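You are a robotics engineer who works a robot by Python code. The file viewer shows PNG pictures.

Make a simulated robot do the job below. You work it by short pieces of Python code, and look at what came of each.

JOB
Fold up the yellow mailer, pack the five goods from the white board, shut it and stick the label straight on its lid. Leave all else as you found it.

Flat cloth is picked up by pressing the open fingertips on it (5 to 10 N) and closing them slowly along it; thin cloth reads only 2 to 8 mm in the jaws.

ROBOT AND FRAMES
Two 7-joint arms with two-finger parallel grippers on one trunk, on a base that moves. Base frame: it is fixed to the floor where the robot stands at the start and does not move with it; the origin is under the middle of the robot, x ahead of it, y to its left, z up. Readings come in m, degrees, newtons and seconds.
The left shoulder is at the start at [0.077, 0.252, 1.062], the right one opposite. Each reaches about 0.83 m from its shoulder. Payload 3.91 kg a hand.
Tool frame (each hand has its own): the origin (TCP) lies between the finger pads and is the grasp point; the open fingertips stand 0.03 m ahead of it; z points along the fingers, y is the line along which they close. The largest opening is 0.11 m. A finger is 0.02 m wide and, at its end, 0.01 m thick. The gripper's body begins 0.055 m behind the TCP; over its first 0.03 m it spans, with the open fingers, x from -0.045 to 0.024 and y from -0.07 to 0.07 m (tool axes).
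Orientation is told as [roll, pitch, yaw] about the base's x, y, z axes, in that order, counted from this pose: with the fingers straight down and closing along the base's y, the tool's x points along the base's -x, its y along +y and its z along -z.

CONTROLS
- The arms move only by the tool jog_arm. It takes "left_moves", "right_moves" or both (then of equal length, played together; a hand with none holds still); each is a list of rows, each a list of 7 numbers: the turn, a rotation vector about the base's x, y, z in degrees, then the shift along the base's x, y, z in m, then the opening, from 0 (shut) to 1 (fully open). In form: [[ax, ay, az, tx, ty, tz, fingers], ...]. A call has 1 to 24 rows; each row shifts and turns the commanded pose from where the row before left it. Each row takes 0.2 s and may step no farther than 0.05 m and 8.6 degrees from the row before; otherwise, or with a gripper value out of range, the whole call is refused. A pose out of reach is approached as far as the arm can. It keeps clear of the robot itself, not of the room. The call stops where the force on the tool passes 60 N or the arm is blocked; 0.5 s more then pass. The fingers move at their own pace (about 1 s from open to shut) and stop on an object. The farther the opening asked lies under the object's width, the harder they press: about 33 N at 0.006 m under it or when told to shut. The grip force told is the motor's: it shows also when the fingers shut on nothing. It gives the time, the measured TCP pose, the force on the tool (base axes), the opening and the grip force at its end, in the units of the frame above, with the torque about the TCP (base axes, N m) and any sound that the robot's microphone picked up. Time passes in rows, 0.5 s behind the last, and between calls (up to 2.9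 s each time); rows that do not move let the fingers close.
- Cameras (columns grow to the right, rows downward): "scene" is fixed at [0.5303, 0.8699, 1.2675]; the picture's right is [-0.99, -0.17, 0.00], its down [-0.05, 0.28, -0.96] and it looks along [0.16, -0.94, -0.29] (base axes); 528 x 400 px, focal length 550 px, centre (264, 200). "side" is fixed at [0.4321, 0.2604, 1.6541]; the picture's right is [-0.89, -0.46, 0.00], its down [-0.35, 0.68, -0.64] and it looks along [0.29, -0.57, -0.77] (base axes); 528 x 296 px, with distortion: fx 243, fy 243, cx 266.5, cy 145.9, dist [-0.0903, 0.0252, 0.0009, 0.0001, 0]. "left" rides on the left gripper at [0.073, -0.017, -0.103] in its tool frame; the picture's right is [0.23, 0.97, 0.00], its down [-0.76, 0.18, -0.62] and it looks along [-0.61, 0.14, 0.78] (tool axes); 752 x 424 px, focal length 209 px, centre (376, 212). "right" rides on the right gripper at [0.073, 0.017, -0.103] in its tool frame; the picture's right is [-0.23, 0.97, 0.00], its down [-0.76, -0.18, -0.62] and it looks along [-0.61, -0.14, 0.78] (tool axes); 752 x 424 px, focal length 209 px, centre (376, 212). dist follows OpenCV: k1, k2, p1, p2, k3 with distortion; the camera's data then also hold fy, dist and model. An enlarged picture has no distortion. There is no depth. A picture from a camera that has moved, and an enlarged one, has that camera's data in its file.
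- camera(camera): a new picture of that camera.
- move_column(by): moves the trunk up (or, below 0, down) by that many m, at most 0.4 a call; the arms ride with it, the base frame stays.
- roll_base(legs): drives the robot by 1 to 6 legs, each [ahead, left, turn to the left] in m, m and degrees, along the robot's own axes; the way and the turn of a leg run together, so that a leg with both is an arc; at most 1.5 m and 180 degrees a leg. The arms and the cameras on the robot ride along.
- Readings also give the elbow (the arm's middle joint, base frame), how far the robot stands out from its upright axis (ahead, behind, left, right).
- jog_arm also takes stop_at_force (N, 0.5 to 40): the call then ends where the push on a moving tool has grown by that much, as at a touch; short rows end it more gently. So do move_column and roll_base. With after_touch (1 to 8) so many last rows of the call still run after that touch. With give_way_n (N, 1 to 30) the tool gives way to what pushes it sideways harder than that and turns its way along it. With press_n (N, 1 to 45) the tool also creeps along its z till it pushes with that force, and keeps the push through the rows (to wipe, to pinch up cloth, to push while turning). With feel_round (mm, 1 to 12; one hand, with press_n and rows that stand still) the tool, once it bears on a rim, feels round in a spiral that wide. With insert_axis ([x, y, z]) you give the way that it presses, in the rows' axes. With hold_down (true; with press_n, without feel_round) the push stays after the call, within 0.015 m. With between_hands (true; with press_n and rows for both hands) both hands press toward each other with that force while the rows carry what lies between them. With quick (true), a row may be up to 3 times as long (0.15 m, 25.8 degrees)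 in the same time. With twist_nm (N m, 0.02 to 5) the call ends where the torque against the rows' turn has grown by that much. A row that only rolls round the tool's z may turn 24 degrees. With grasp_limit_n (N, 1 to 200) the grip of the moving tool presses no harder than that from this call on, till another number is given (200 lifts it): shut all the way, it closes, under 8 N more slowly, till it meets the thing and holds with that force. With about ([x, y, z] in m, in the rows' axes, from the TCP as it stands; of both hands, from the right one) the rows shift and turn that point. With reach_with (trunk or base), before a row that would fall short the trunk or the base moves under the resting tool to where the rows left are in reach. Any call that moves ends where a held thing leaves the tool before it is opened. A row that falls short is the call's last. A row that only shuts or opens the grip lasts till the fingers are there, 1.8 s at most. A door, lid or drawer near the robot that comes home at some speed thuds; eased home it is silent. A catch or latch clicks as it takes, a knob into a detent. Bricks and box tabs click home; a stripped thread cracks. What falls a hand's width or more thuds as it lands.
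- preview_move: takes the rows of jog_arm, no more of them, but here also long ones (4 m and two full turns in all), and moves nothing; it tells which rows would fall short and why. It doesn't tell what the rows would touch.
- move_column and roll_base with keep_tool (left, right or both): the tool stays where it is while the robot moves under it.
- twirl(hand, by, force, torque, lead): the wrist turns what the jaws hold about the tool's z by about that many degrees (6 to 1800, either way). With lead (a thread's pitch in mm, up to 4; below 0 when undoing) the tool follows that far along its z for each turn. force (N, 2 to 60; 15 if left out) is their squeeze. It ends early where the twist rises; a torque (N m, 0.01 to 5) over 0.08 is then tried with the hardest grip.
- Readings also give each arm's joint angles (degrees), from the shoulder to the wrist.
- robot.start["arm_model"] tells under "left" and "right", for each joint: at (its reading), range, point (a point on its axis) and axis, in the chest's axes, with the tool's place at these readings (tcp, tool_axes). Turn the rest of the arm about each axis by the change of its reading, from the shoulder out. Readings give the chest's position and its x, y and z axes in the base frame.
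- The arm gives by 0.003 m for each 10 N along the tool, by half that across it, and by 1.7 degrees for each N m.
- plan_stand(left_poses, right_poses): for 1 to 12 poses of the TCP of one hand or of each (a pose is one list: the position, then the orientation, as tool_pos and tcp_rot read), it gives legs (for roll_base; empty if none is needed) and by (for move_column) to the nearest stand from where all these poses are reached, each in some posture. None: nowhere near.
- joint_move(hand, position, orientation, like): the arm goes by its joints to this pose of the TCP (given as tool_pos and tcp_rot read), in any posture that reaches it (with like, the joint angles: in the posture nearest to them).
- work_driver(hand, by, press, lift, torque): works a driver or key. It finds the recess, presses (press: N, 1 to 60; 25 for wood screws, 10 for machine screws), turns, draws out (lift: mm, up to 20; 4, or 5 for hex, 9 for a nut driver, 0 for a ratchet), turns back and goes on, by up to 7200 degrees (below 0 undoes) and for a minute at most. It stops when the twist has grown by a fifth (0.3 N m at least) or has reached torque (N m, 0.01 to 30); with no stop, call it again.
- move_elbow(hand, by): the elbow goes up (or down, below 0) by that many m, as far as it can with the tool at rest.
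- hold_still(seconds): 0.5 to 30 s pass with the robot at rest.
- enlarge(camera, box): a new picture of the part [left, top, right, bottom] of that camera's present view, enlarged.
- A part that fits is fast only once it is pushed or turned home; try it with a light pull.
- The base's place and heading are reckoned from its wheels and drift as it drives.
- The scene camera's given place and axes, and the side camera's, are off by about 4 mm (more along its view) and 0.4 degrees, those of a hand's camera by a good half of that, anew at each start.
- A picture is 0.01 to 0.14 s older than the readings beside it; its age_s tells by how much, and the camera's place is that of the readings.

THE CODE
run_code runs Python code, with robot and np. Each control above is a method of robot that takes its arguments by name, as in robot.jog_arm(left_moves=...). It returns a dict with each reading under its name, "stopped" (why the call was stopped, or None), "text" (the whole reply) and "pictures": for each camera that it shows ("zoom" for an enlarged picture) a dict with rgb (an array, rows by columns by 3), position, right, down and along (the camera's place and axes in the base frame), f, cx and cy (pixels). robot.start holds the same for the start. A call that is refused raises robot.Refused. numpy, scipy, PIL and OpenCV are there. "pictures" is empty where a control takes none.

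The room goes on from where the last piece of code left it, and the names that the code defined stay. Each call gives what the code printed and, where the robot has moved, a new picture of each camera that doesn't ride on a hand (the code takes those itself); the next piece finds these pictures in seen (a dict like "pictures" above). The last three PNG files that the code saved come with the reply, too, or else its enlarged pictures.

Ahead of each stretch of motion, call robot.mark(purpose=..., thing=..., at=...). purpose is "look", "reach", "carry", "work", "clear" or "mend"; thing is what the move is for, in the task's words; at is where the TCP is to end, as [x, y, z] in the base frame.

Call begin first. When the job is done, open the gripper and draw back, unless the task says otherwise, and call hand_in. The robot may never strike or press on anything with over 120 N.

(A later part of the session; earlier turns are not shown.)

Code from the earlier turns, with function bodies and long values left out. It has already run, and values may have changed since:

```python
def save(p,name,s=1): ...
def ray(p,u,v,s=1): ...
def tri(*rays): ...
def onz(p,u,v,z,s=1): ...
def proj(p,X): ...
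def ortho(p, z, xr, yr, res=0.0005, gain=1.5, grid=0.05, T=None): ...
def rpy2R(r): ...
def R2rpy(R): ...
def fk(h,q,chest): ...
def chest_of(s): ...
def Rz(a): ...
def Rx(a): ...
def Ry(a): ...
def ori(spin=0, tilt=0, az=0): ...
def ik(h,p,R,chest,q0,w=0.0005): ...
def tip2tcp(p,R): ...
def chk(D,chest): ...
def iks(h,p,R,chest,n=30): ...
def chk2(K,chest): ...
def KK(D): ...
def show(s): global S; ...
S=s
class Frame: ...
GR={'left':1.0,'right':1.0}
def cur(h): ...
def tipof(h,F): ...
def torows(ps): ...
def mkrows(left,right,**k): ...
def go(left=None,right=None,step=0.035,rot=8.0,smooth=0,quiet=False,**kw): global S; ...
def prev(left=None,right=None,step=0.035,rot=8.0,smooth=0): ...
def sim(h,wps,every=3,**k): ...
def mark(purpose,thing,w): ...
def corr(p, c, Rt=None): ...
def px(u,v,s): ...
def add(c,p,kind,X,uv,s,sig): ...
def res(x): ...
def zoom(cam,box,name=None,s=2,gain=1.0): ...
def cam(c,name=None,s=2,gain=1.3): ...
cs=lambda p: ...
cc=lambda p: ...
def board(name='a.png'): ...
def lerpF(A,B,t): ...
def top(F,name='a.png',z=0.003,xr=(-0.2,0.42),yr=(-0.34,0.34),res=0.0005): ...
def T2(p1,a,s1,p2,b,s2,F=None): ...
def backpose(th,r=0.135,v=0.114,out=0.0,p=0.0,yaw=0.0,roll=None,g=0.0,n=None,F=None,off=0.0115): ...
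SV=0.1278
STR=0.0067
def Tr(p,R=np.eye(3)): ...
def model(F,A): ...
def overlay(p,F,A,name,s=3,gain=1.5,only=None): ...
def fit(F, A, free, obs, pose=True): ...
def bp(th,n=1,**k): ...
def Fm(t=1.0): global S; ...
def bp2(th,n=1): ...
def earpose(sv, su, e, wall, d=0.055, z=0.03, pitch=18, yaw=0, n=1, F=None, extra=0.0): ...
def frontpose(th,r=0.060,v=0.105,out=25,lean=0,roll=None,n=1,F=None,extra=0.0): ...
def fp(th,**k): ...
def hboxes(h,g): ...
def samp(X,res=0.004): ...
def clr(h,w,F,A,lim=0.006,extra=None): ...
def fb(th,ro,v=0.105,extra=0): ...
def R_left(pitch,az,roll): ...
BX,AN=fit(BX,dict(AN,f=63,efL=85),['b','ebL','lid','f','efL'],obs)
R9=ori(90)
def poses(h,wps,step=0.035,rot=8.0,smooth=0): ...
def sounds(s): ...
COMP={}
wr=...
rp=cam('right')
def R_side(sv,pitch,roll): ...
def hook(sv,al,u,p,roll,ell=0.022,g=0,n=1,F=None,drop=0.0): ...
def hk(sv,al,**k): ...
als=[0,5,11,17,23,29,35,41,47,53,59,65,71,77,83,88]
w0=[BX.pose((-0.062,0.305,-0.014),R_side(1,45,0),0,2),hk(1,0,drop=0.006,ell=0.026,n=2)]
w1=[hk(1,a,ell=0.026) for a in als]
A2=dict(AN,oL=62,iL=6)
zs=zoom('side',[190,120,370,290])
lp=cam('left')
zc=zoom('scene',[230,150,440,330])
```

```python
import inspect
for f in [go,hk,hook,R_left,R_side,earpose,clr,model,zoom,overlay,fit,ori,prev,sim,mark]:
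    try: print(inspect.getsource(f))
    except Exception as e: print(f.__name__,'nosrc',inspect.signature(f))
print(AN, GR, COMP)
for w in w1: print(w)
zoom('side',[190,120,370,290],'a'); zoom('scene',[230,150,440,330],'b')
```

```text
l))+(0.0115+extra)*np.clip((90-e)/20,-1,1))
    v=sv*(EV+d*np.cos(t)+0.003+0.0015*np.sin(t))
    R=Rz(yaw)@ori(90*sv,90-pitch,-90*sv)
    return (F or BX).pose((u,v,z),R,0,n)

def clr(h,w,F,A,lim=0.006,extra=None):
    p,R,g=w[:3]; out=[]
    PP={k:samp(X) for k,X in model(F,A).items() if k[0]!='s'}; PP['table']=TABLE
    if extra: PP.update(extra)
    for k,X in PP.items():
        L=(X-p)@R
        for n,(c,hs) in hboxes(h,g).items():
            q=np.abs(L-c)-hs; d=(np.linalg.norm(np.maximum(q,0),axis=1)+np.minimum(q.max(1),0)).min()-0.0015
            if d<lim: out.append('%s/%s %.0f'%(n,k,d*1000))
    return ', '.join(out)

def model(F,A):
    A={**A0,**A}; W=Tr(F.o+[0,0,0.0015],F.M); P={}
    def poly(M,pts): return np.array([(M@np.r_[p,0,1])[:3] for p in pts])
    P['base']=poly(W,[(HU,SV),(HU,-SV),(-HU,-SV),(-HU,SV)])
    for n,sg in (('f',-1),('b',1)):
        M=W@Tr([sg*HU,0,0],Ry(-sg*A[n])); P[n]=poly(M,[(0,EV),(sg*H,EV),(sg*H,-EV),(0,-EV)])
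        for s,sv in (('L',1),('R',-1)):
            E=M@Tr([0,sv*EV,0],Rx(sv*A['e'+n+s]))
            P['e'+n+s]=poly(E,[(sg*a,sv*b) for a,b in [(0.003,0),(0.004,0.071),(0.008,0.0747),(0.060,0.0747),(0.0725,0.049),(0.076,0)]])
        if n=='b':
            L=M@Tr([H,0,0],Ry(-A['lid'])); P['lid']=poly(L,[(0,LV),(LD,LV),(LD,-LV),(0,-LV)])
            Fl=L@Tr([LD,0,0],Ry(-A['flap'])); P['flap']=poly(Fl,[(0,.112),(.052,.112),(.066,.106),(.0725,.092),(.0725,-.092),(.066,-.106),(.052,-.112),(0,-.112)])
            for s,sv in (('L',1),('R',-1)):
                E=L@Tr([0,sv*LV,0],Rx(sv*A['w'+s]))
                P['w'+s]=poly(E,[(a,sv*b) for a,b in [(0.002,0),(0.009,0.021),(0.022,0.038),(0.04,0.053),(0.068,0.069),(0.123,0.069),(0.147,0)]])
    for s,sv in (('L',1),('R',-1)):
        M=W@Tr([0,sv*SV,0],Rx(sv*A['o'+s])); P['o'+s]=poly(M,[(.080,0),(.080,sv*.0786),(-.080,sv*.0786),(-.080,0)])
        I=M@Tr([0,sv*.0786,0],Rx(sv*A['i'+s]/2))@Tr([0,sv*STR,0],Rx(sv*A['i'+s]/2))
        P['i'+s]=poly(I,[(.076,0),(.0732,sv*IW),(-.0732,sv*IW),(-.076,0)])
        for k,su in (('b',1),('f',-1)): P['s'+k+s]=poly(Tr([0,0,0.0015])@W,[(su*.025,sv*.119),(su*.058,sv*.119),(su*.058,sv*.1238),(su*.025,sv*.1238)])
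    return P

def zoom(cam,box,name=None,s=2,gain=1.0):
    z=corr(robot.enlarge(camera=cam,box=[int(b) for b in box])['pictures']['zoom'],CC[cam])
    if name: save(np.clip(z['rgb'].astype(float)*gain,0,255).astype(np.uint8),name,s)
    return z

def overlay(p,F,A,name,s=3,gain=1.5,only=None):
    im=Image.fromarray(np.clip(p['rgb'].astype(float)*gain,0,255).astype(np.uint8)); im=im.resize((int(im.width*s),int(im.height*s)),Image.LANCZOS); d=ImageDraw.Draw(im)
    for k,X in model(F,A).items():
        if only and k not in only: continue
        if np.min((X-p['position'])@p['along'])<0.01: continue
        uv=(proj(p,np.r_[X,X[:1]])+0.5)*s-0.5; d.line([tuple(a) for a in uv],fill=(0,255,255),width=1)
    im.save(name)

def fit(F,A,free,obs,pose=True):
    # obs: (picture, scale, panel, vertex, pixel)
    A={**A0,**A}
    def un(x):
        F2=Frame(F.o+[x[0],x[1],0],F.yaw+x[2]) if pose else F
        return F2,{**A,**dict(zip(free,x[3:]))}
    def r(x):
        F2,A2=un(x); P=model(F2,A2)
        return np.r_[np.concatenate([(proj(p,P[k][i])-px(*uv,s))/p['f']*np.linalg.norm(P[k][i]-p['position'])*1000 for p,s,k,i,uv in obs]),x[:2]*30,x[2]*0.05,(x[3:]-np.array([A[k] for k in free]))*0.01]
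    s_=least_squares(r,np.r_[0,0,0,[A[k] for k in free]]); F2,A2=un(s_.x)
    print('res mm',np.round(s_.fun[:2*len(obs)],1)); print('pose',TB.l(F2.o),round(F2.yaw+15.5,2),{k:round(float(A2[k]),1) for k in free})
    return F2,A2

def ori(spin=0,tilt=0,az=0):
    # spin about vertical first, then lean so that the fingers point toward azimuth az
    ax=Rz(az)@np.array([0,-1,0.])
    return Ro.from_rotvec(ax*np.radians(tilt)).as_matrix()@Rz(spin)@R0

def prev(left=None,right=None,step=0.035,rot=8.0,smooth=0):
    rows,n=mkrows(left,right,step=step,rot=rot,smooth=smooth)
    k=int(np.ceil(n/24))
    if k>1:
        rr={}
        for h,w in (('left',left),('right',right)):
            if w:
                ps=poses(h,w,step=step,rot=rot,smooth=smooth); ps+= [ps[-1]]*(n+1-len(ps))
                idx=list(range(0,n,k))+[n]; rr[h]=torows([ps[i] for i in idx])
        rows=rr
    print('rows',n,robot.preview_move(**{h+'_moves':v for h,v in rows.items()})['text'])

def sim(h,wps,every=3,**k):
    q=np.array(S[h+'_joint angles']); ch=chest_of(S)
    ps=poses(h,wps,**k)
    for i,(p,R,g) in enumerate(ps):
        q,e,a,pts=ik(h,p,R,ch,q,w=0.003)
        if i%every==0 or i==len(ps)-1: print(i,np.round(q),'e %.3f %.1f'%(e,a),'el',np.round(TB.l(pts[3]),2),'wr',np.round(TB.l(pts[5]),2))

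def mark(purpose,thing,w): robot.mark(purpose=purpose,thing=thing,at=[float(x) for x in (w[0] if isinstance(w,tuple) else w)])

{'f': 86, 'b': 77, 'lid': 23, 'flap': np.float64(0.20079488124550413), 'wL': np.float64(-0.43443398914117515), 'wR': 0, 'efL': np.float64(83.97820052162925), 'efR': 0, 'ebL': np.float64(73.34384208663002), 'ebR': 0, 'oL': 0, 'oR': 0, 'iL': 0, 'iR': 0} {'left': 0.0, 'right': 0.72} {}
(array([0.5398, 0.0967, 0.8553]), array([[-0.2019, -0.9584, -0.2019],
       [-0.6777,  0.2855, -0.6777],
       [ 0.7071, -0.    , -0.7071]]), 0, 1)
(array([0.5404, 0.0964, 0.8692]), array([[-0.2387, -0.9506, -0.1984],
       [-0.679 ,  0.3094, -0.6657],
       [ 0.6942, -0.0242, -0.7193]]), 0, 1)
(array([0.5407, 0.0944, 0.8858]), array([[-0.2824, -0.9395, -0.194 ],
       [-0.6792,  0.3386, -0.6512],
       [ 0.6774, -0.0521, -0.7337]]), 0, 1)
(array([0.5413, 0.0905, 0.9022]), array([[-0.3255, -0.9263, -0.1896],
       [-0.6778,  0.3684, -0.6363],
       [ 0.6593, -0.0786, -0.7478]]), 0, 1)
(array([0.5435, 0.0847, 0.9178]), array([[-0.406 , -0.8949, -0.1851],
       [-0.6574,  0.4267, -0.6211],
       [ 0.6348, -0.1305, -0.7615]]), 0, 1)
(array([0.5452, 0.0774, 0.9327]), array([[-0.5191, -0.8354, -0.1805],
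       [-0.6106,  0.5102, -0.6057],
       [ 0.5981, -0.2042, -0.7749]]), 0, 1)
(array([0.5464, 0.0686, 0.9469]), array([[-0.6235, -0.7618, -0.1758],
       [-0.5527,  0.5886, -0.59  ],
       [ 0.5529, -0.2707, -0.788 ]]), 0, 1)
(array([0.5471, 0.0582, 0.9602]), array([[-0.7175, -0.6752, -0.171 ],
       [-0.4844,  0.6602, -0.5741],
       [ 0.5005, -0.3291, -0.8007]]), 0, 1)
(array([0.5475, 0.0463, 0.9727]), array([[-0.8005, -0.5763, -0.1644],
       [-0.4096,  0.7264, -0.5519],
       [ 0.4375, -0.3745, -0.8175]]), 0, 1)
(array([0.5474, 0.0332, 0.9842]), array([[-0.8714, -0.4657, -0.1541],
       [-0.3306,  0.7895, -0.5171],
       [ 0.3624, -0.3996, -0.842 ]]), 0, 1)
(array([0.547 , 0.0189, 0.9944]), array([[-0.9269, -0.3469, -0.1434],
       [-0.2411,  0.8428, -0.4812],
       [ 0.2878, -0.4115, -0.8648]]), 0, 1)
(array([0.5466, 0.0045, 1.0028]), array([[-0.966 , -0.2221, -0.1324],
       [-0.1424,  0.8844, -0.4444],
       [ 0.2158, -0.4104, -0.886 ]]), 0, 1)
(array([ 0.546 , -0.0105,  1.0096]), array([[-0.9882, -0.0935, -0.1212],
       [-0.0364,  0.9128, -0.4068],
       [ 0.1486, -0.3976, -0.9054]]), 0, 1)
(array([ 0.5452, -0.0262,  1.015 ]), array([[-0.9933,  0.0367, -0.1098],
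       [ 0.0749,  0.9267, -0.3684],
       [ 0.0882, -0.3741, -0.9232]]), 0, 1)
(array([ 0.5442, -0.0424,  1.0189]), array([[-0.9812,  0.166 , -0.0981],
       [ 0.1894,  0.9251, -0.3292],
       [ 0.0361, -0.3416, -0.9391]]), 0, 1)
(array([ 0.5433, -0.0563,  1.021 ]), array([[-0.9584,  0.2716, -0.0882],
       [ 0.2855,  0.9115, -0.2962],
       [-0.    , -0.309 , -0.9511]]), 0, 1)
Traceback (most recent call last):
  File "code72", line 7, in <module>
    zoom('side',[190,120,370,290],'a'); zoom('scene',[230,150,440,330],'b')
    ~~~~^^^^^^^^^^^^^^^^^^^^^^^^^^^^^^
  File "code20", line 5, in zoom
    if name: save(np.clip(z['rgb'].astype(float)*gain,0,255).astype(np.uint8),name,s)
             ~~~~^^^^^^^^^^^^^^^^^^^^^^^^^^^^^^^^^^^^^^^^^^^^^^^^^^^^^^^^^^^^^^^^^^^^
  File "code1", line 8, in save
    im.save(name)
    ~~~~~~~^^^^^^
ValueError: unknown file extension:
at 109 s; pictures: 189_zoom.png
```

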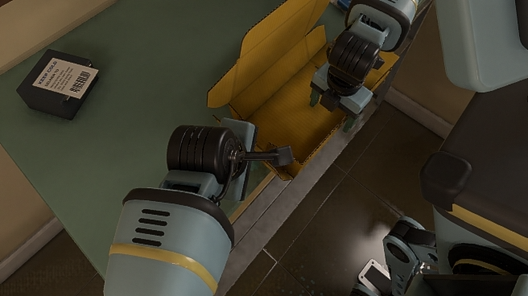

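```python
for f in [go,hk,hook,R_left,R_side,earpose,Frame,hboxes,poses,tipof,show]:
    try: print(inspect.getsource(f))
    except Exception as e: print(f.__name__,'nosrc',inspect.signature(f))
zs=zoom('side',[230,140,350,260],'a.png',gain=1.5); zc=zoom('scene',[230,150,440,330],'b.png',gain=1.3); cl=cam('left','c.png')
```

```text
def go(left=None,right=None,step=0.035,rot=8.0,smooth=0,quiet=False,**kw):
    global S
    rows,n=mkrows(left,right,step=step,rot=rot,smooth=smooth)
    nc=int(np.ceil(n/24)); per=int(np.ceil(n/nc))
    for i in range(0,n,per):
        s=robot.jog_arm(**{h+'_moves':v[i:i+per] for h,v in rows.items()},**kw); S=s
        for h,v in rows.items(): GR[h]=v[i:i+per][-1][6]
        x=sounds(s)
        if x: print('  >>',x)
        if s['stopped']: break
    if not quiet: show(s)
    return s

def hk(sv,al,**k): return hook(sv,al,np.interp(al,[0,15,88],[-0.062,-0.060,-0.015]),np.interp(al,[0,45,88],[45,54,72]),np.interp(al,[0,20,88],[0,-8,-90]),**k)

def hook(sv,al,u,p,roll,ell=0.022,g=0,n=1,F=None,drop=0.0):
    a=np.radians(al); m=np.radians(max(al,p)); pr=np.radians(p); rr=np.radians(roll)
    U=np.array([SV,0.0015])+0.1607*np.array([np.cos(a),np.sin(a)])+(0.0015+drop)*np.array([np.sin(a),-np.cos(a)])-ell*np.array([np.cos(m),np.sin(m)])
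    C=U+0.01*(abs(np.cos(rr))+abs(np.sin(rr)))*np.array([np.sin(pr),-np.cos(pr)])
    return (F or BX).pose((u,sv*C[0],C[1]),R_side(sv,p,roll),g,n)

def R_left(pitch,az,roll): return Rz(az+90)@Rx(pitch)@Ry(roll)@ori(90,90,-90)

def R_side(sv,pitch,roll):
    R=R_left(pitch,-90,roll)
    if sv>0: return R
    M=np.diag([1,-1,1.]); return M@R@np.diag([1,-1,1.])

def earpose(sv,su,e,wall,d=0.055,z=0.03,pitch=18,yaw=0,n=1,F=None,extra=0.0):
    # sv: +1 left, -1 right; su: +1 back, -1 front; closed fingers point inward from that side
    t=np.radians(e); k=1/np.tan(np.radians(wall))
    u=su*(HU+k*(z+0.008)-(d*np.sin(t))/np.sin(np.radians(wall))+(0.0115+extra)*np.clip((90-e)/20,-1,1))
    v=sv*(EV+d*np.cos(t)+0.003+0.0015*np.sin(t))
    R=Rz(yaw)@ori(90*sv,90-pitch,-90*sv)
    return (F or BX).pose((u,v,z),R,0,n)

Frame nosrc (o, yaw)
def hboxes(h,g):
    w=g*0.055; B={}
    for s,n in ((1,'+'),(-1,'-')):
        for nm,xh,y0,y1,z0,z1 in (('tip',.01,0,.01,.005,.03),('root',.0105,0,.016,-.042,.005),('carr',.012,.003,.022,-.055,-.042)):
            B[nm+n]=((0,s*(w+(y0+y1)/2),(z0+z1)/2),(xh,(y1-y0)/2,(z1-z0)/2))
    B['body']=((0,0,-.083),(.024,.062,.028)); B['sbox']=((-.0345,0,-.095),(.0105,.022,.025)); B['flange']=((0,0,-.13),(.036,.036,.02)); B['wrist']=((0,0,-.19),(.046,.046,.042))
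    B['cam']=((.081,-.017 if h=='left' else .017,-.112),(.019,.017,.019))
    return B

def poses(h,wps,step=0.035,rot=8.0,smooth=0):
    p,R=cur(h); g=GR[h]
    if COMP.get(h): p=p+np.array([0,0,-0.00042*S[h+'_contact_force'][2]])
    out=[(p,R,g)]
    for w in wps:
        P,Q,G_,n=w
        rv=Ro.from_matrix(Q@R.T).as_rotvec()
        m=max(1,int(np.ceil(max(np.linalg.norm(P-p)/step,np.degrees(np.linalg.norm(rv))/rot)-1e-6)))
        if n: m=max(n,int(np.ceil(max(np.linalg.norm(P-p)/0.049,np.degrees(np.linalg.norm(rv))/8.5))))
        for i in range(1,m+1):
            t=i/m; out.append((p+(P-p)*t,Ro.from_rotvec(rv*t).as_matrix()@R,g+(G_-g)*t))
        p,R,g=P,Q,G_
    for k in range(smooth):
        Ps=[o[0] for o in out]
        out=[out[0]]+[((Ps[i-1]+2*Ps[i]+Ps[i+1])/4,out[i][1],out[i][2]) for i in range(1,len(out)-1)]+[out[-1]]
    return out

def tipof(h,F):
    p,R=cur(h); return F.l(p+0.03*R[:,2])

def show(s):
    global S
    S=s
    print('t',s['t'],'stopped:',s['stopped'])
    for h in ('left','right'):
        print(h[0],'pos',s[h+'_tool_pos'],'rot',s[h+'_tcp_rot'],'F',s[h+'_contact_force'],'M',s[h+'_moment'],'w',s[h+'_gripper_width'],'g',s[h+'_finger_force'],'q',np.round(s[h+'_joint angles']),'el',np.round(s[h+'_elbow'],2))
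at 109 s; pictures: a.png, b.png, c.png
```

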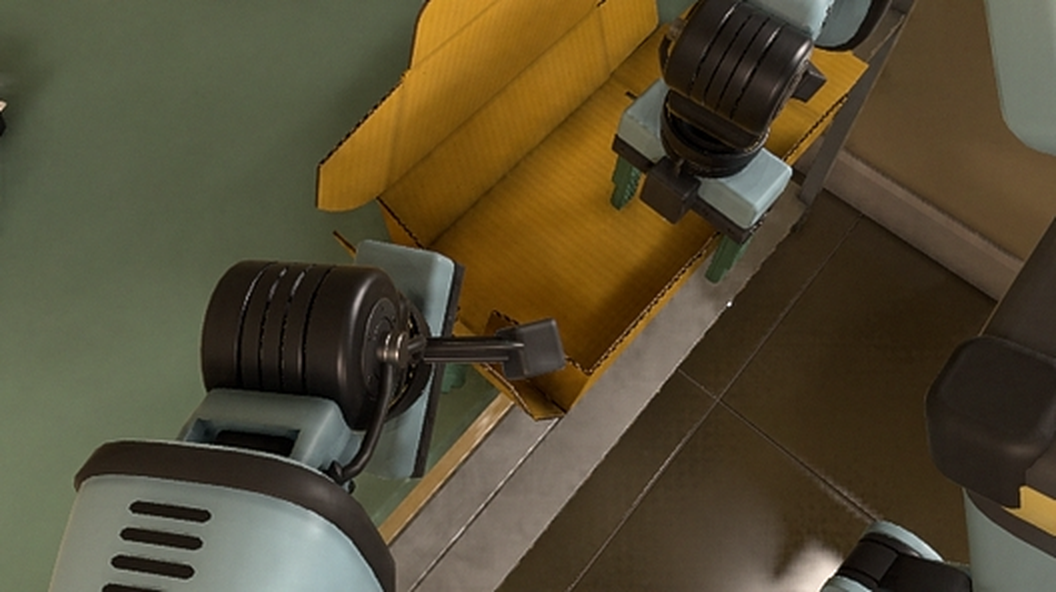

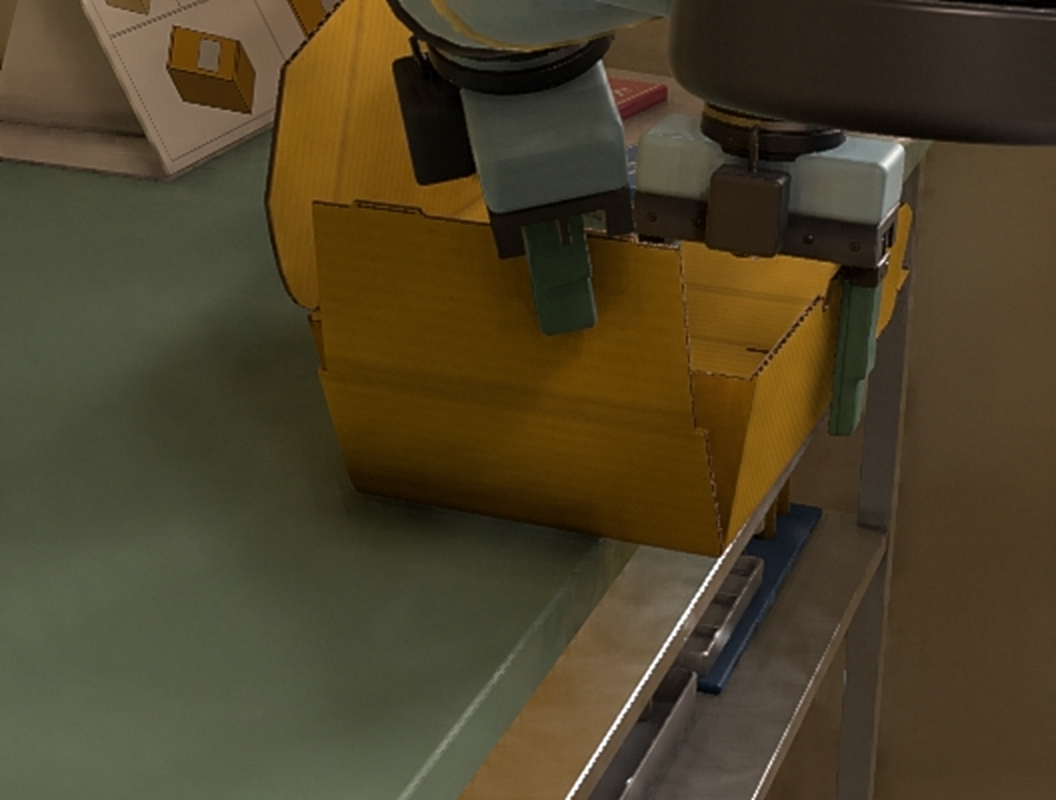

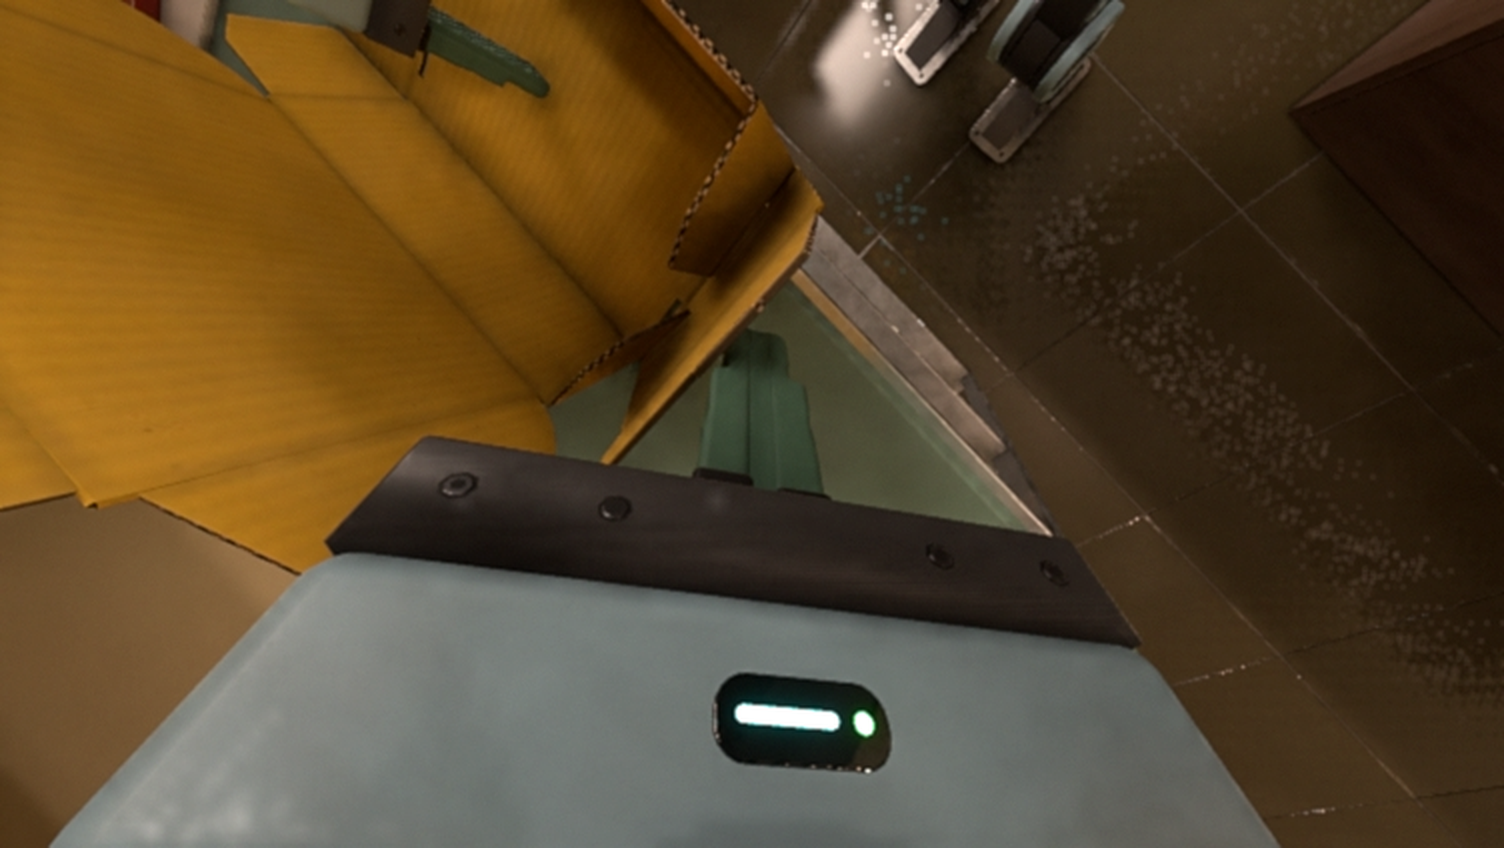

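```python
A1={**AN,'oL':60,'iL':8,'b':74,'f':84}
overlay(zs,BX,A1,'a.png',s=2); overlay(zc,BX,A1,'b.png',s=2); overlay(cl,BX,A1,'c.png',s=2,gain=1.2)
for w,al in zip(w1[12:],[71,77,83,88]):
    print(al,BX.l(w[0]+0.03*w[1][:,2]),clr('left',w,BX,{**A1,'oL':al-5},0.012))
show(S)
```

```text
71 [-0.0255  0.1847  0.1229] tip+/iL 5, root+/iL 9, tip-/iL -3, root-/iL -2
77 [-0.0218  0.1707  0.1278] tip+/iL 5, root+/iL 11, tip-/iL -3, root-/iL -2
83 [-0.0181  0.156   0.1312] tip+/iL 5, tip-/iL -3, root-/iL -2
88 [-0.015   0.1435  0.133 ] tip+/iL 5, tip-/iL -3, root-/iL -2
t 109.3 stopped: None
l pos [0.5458, 0.0046, 1.0035] rot [-24.5, 12.6, 8.3] F [-0.4, 1.0, 0.2] M [0.01, -0.03, 0.01] w 0.0001 g 24.8 q [ 130.   64. -105.  126.  -70.   62.  -98.] el [0.47 0.38 1.2 ]
r pos [0.4592, -0.2278, 0.8914] rot [-1.4, -0.4, 73.3] F [-5.1, -3.0, 21.1] M [-0.36, -0.71, -0.25] w 0.0785 g 0.1 q [107.  23. -97. 118.  78. -85.   8.] el [ 0.38 -0.52  1.11]
at 109 s; pictures: a.png, b.png, c.png
```

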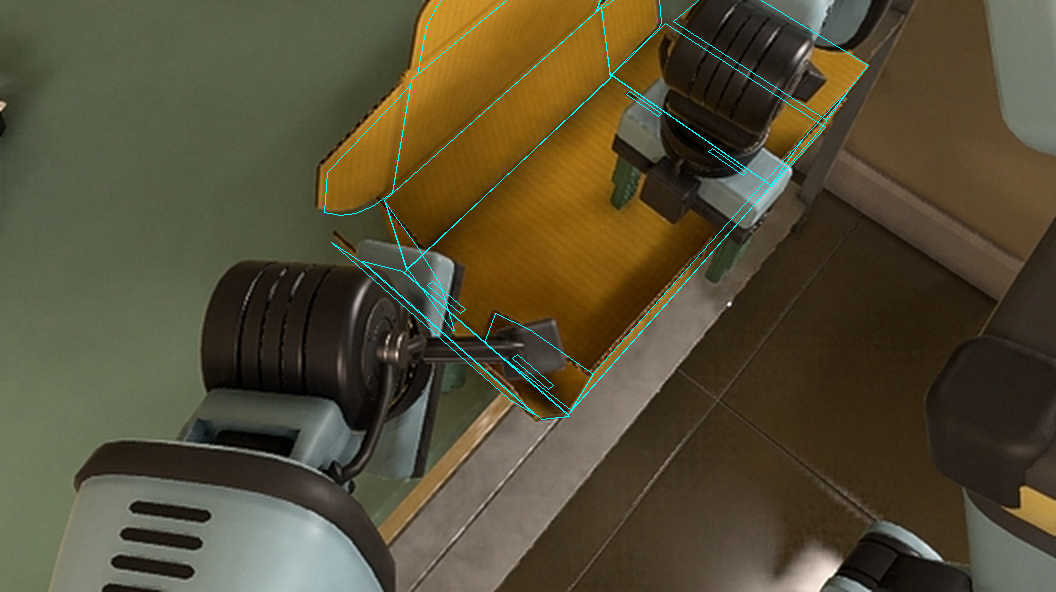

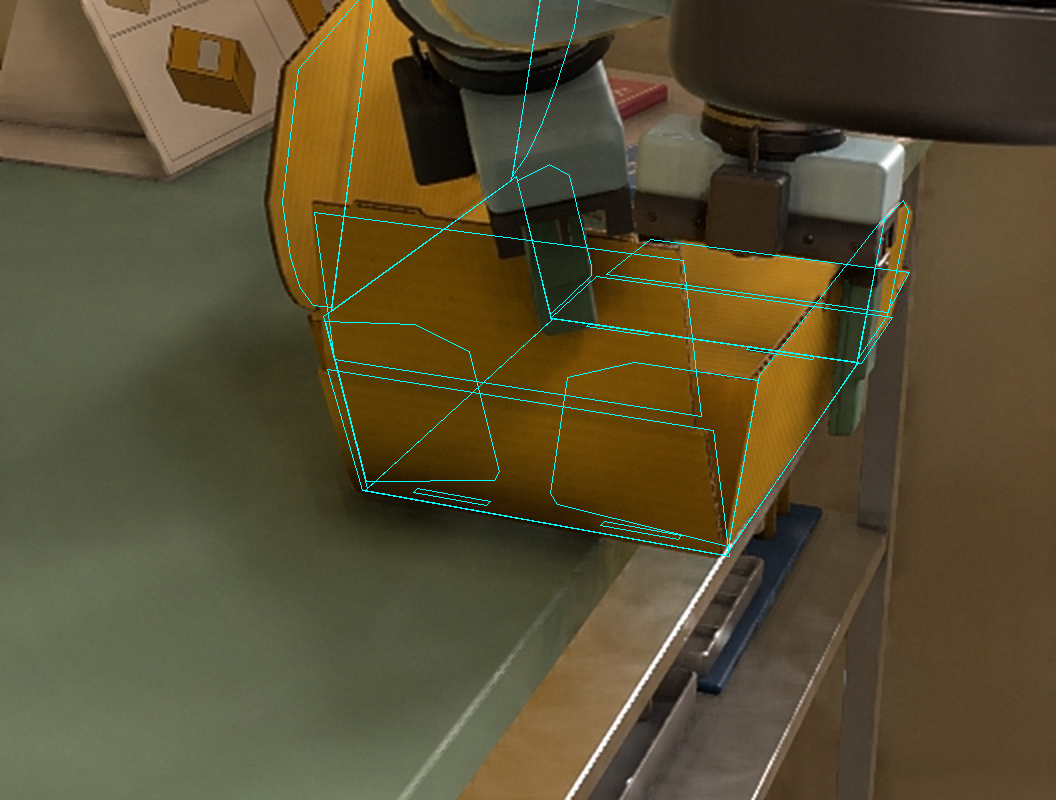

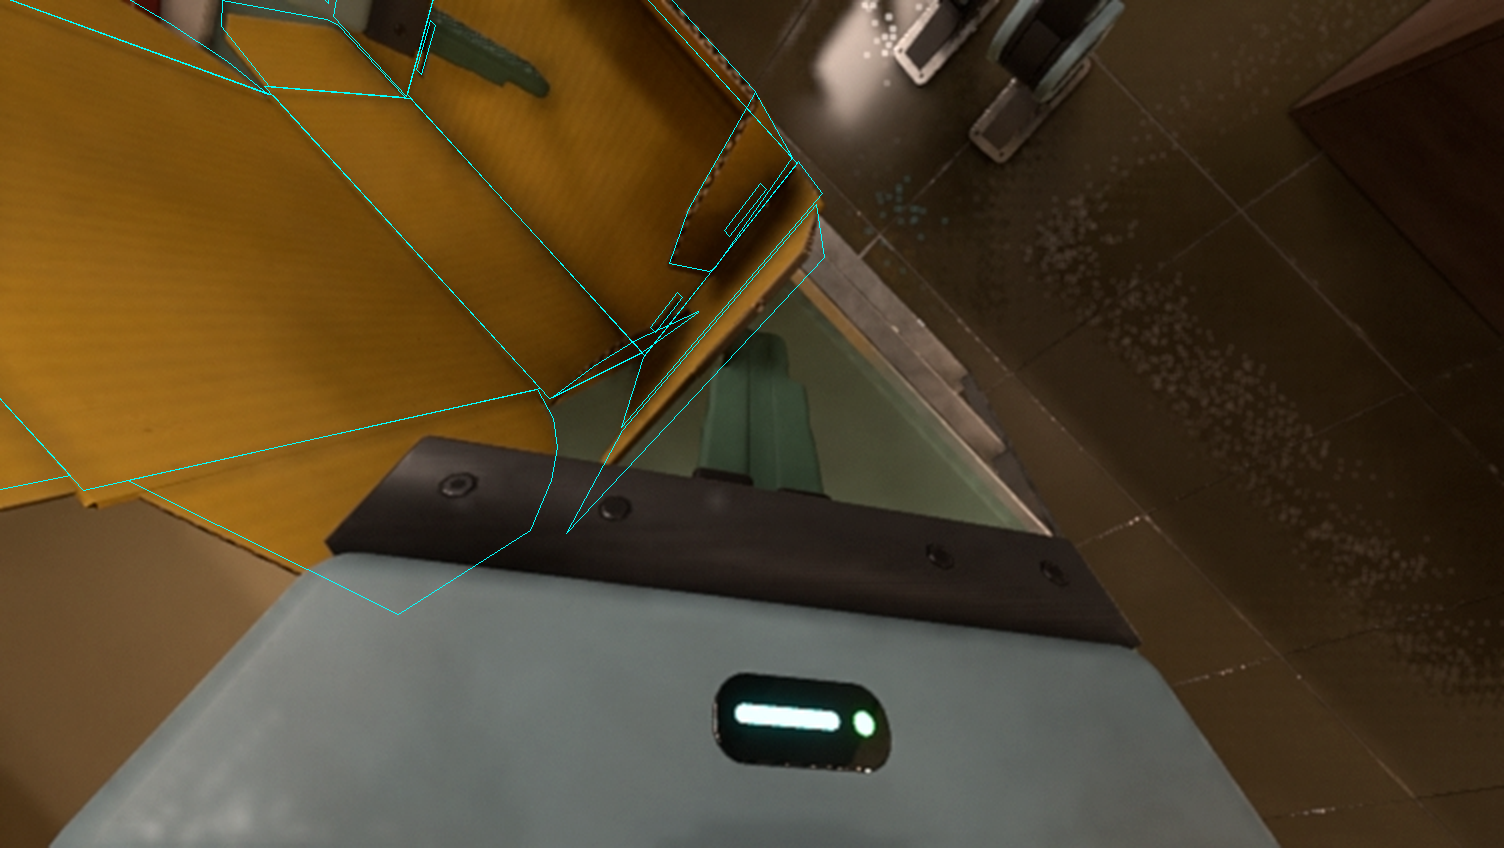

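```python
obs=[(zc,2,'oL',0,(355,489)),(zc,2,'oL',3,(722,553)),(zc,2,'oL',1,(320,369)),(zc,2,'oL',2,(707,430)),(zc,2,'iL',1,(313,202)),(zc,2,'iL',2,(681,247)),
(zc,2,'f',1,(753,378)),(zs,2,'f',1,(589,370)),(zs,2,'oL',3,(566,413)),(zs,2,'oL',2,(532,418)),(zs,2,'iL',1,(334,234)),(zs,2,'b',1,(379,198)),(zs,2,'b',3,(612,73)),
(cl,2,'b',3,(410,98)),(cl,2,'b',2,(271,95)),(cl,2,'b',1,(550,404)),(cl,2,'f',1,(757,101)),(cl,2,'oL',2,(822,205)),(cl,2,'lid',1,(88,503))]
F2,A2=fit(BX,A1,['f','b','oL','iL','lid'],obs)
print(BX.l(F2.o),F2.yaw-BX.yaw)
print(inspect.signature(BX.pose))
```

```text
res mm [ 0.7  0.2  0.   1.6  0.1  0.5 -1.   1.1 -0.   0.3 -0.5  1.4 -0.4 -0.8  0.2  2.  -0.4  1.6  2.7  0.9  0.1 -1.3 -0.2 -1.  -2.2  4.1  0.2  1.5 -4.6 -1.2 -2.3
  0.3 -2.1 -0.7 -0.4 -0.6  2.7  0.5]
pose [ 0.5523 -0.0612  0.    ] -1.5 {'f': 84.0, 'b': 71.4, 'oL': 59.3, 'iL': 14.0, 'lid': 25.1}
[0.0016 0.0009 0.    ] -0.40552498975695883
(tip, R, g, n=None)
at 109 s; pictures: none, as the robot has not moved
```

```python
BX=F2
def rollpose(sv,phi,tau,x,w=None,u=-0.012,marg=0.003,F=None,n=1,dz=0.0):
    f=np.radians(phi); t=np.radians(tau)
    root=np.array([SV,0.0801])+STR*np.array([-np.sin(f/2),np.cos(f/2)])
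    C=root+x*np.array([-np.sin(f),np.cos(f)])+0.0015*np.array([np.cos(f),np.sin(f)])
    y=np.array([np.cos(t),-np.sin(t)])
    Kp=C+(0.01*y if phi+tau<90 else 0)
    if w is None: w=(SV+0.0015+marg-Kp[0])/np.cos(t)
    c=Kp+w/2*y
    return (F or BX).pose((u,sv*c[0],c[1]+dz),R_side(sv,90-tau,-90),w/0.11,n)
RL=[(22,17,.054,0.0),(32,16,.054,0.012),(43,14,.053,0.028),(54,12,.053,0.044),(65,10,.052,0.056),(76,9,.052,0.062),(88,8,.052,0.062),(100,7,.052,0.062)]
w2=[hk(1,a) for a in (71,77,83,88)]+[rollpose(1,*r) for r in RL]
for w,a in zip(w2,[(66,14),(72,14),(78,14),(83,15)]+[(90,r[0]) for r in RL]):
    print(a,BX.l(w[0]+0.03*w[1][:,2]),round(w[2]*0.11,3),clr('left',w,BX,{**A2,'oL':a[0],'iL':a[1],'efL':90,'ebL':90,'b':80},0.008))
sim('left',w2); prev(left=w2)
```

```text
(66, 14) [-0.0255  0.186   0.1267] 0.0 tip-/iL 2, root-/iL 4
(72, 14) [-0.0218  0.1716  0.1317] 0.0 tip-/iL 2, root-/iL 5
(78, 14) [-0.0181  0.1565  0.1352] 0.0 tip-/iL 2, root-/iL 7
(83, 15) [-0.015   0.1437  0.137 ] 0.0 tip-/iL 3
(90, 22) [-0.012   0.1172  0.1344] 0.0 tip+/iL 8, tip-/iL 0
(90, 32) [-0.012   0.114   0.1287] 0.012 tip-/iL 0
(90, 43) [-0.012   0.1136  0.1203] 0.028 tip-/iL 0
(90, 54) [-0.012   0.1141  0.1118] 0.044 wrist/flap 3, tip-/iL 0
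(90, 65) [-0.012   0.1151  0.1025] 0.056 wrist/flap -1, tip-/iL 0
(90, 76) [-0.012   0.1141  0.093 ] 0.062 wrist/flap -2, tip-/iL 0
(90, 88) [-0.012   0.1019  0.0839] 0.062 wrist/flap -3, tip+/oL 3, tip-/iL 0
(90, 100) [-0.012   0.102   0.0731] 0.062 tip+/efL 6, wrist/flap -3, tip+/oL 3, tip-/iL 0
0 [ 130.   64. -105.  126.  -70.   62.  -97.] e 0.000 0.0 el [0.35 0.49 0.34] wr [0.53 0.24 0.31]
3 [ 132.   52. -103.  123.  -72.   66. -108.] e 0.000 0.0 el [0.4  0.45 0.36] wr [0.54 0.17 0.34]
6 [ 132.   41. -103.  120.  -75.   67. -107.] e 0.000 0.0 el [0.44 0.4  0.38] wr [0.54 0.11 0.34]
9 [ 131.   37. -106.  119.  -78.   69. -103.] e 0.000 0.0 el [0.46 0.38 0.38] wr [0.54 0.09 0.32]
12 [ 129.   32. -109.  117.  -82.   68. -100.] e 0.000 0.0 el [0.47 0.36 0.37] wr [0.54 0.07 0.29]
rows 12 every row is in reach
at 109 s; pictures: scene, side
```

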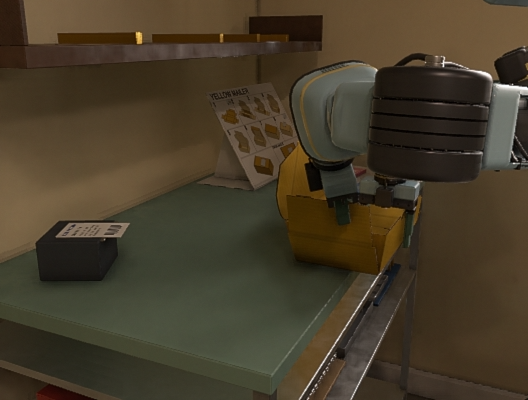

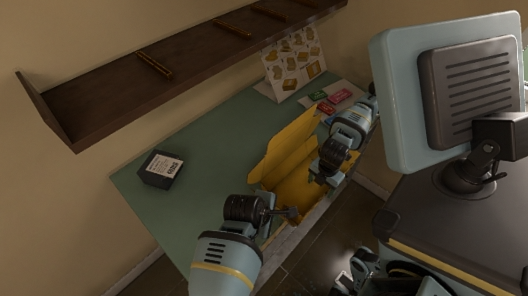

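```python
w2=list(w1[12:15])+[hk(1,90,ell=0.026)]+[rollpose(1,*r,u=-0.015) for r in RL]
mark('work','yellow mailer',w2[-1]); go(left=w2)
print(tipof('left',BX),tipof('right',BX))
zs=zoom('side',[230,140,350,260],'a.png',gain=1.5); zc=zoom('scene',[250,160,440,310],'b.png',gain=1.3); cl=cam('left','c.png')
```

```text
t 112.1 stopped: None
l pos [0.5334, -0.1009, 0.9734] rot [-8.4, -0.5, -17.0] F [3.2, 7.9, 24.5] M [-0.62, 0.28, -0.07] w 0.0619 g 0.0 q [ 132.   34. -108.  119.  -80.   68. -100.] el [0.55 0.22 1.23]
r pos [0.4587, -0.2274, 0.891] rot [-1.9, -0.1, 73.1] F [-5.2, -2.9, 18.0] M [-0.4, -0.82, -0.11] w 0.0791 g 0.2 q [108.  23. -96. 119.  78. -86.   8.] el [ 0.38 -0.52  1.11]
[-0.0138  0.1018  0.0842] [-0.0475 -0.0366  0.0015]
at 112 s; pictures: scene, side, a.png, b.png, c.png
```

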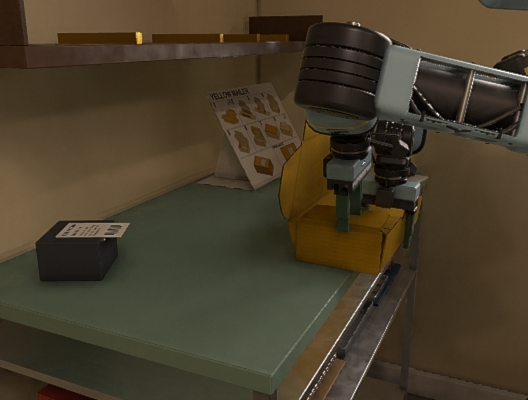

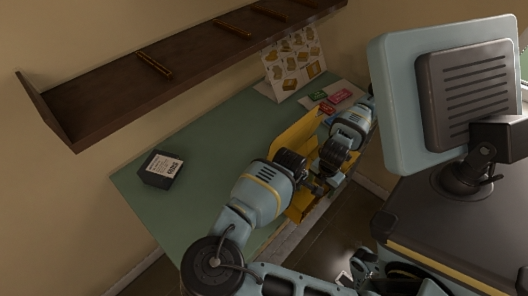

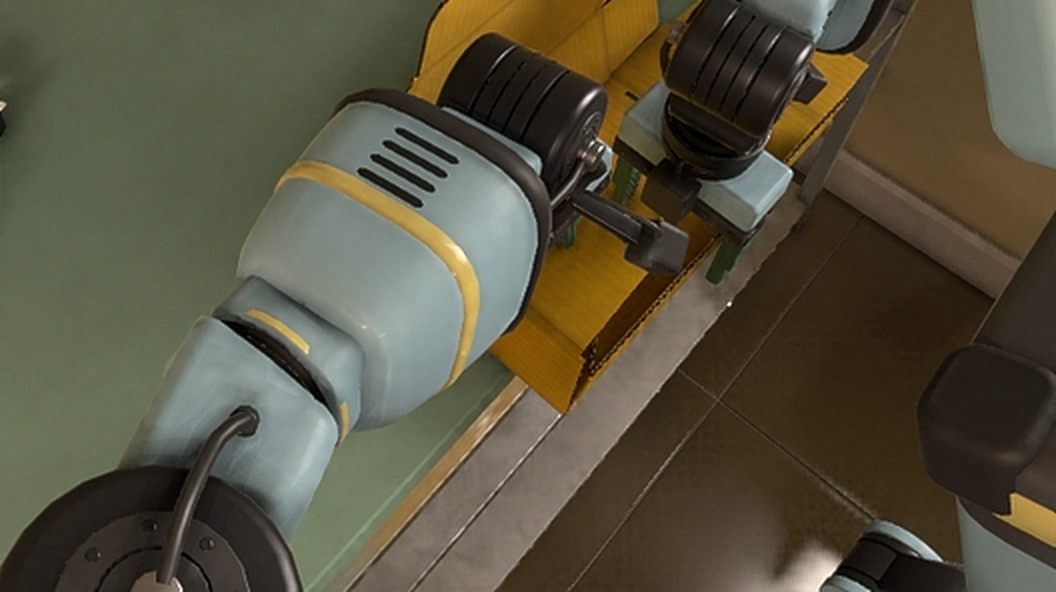

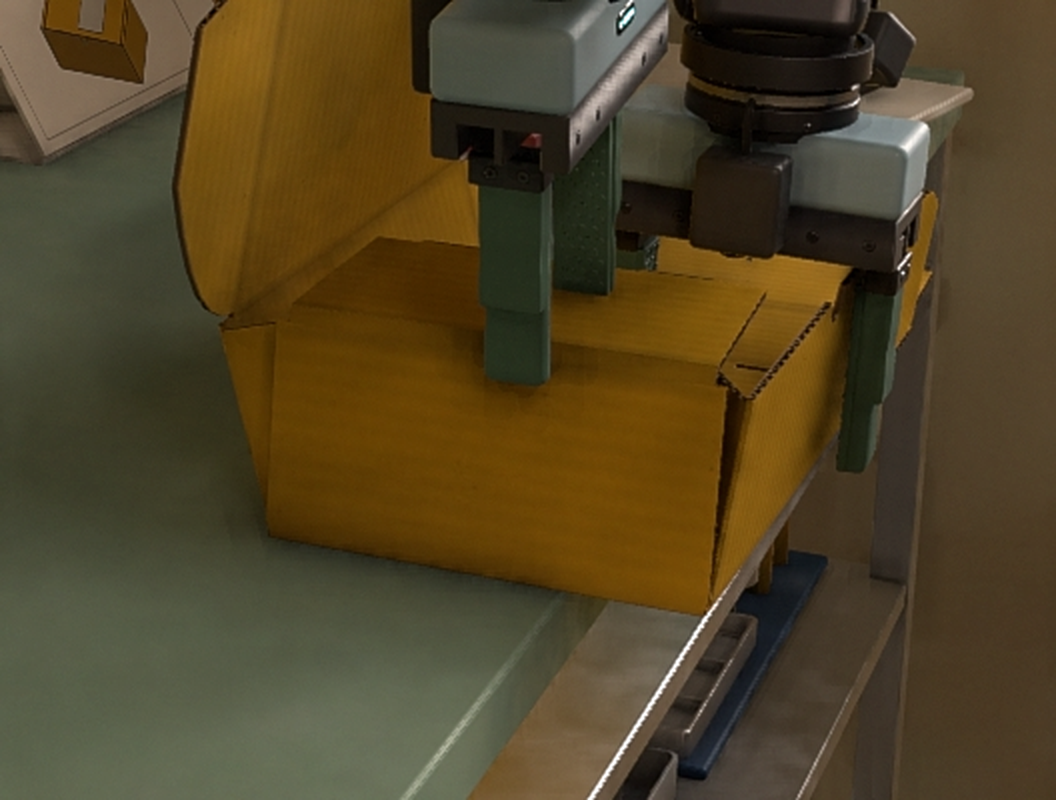

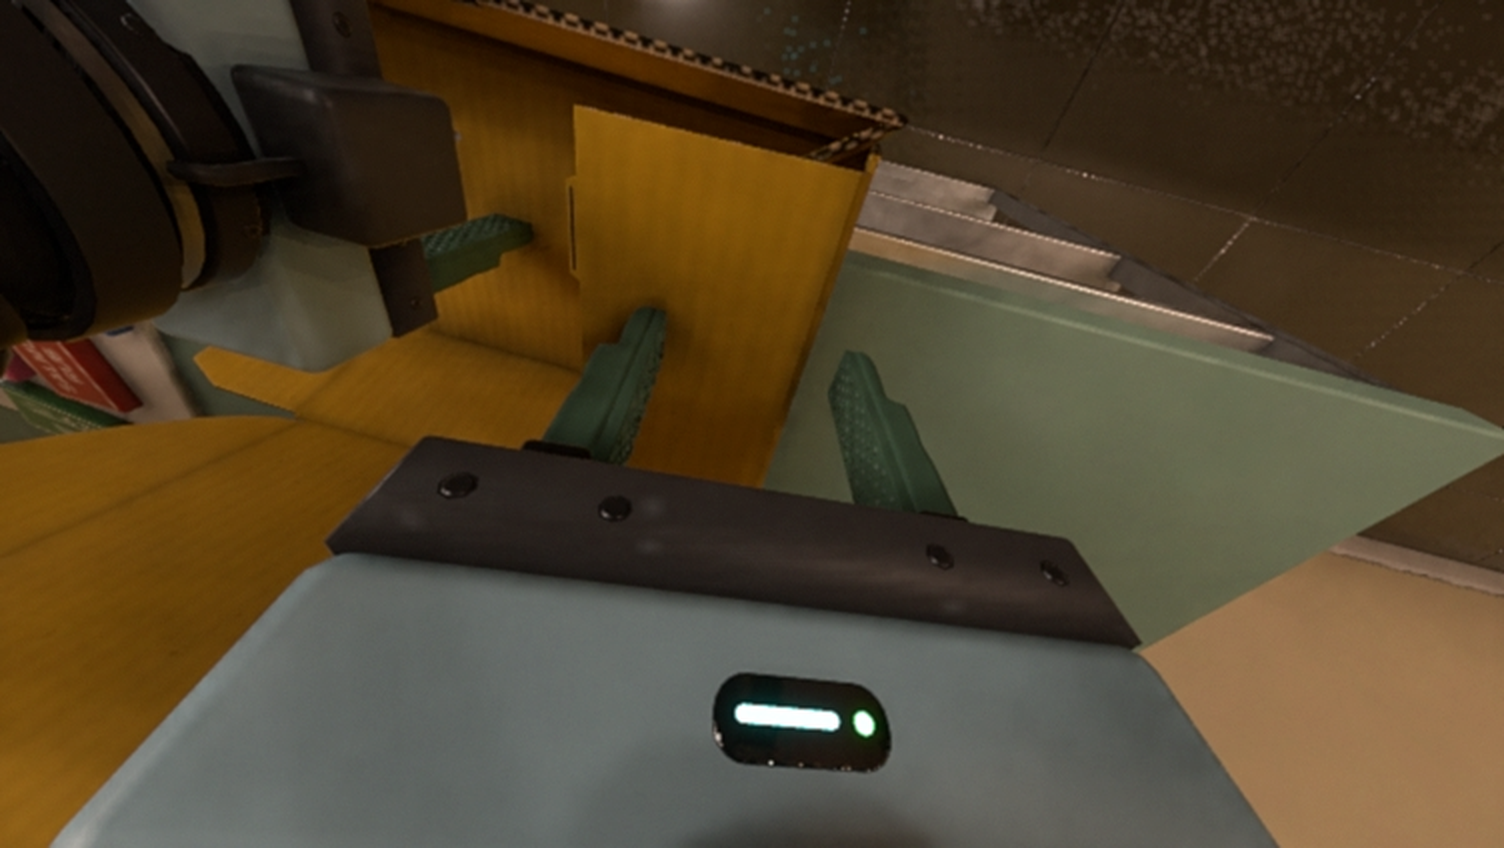

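```python
obs=[(zc,2,'oL',0,(268,536)),(zc,2,'oL',3,(707,613)),(zc,2,'oL',1,(277,322)),(zc,2,'oL',2,(726,386)),(zc,2,'iL',1,(378,238)),(zc,2,'iL',2,(765,293)),
(zc,2,'f',1,(750,398)),(zc,2,'b',1,(221,326)),(zs,2,'oL',3,(564,413)),(zs,2,'iL',2,(642,272)),(zs,2,'f',1,(584,385)),
(cl,2,'f',1,(905,120)),(cl,2,'oL',2,(877,160)),(cl,2,'iL',2,(574,105)),(cl,2,'b',2,(298,417))]
F3,A3=fit(BX,{**A2,'oL':98,'iL':75},['f','b','oL','iL'],obs)
A3.update(efL=115,ebL=100)
overlay(zc,F3,A3,'b.png',s=2); overlay(cl,F3,A3,'c.png',s=2,gain=1.4)
z=zoom('left',[360,30,480,110],'a.png',gain=1.8)
```

```text
res mm [-1.1 -0.5 -1.2  0.9 -0.4  0.1 -1.2  1.2 -0.6  1.  -0.4  0.1 -0.4  1.  -0.1  0.1 -0.6  1.8  6.6 -3.5  4.4 -5.6  2.6  0.4  1.8  0.2  2.2  0.7  0.4 -0.7]
pose [ 0.5533 -0.06    0.    ] -1.5 {'f': 81.7, 'b': 74.4, 'oL': 95.1, 'iL': 81.6}
at 112 s; pictures: b.png, c.png, a.png
```

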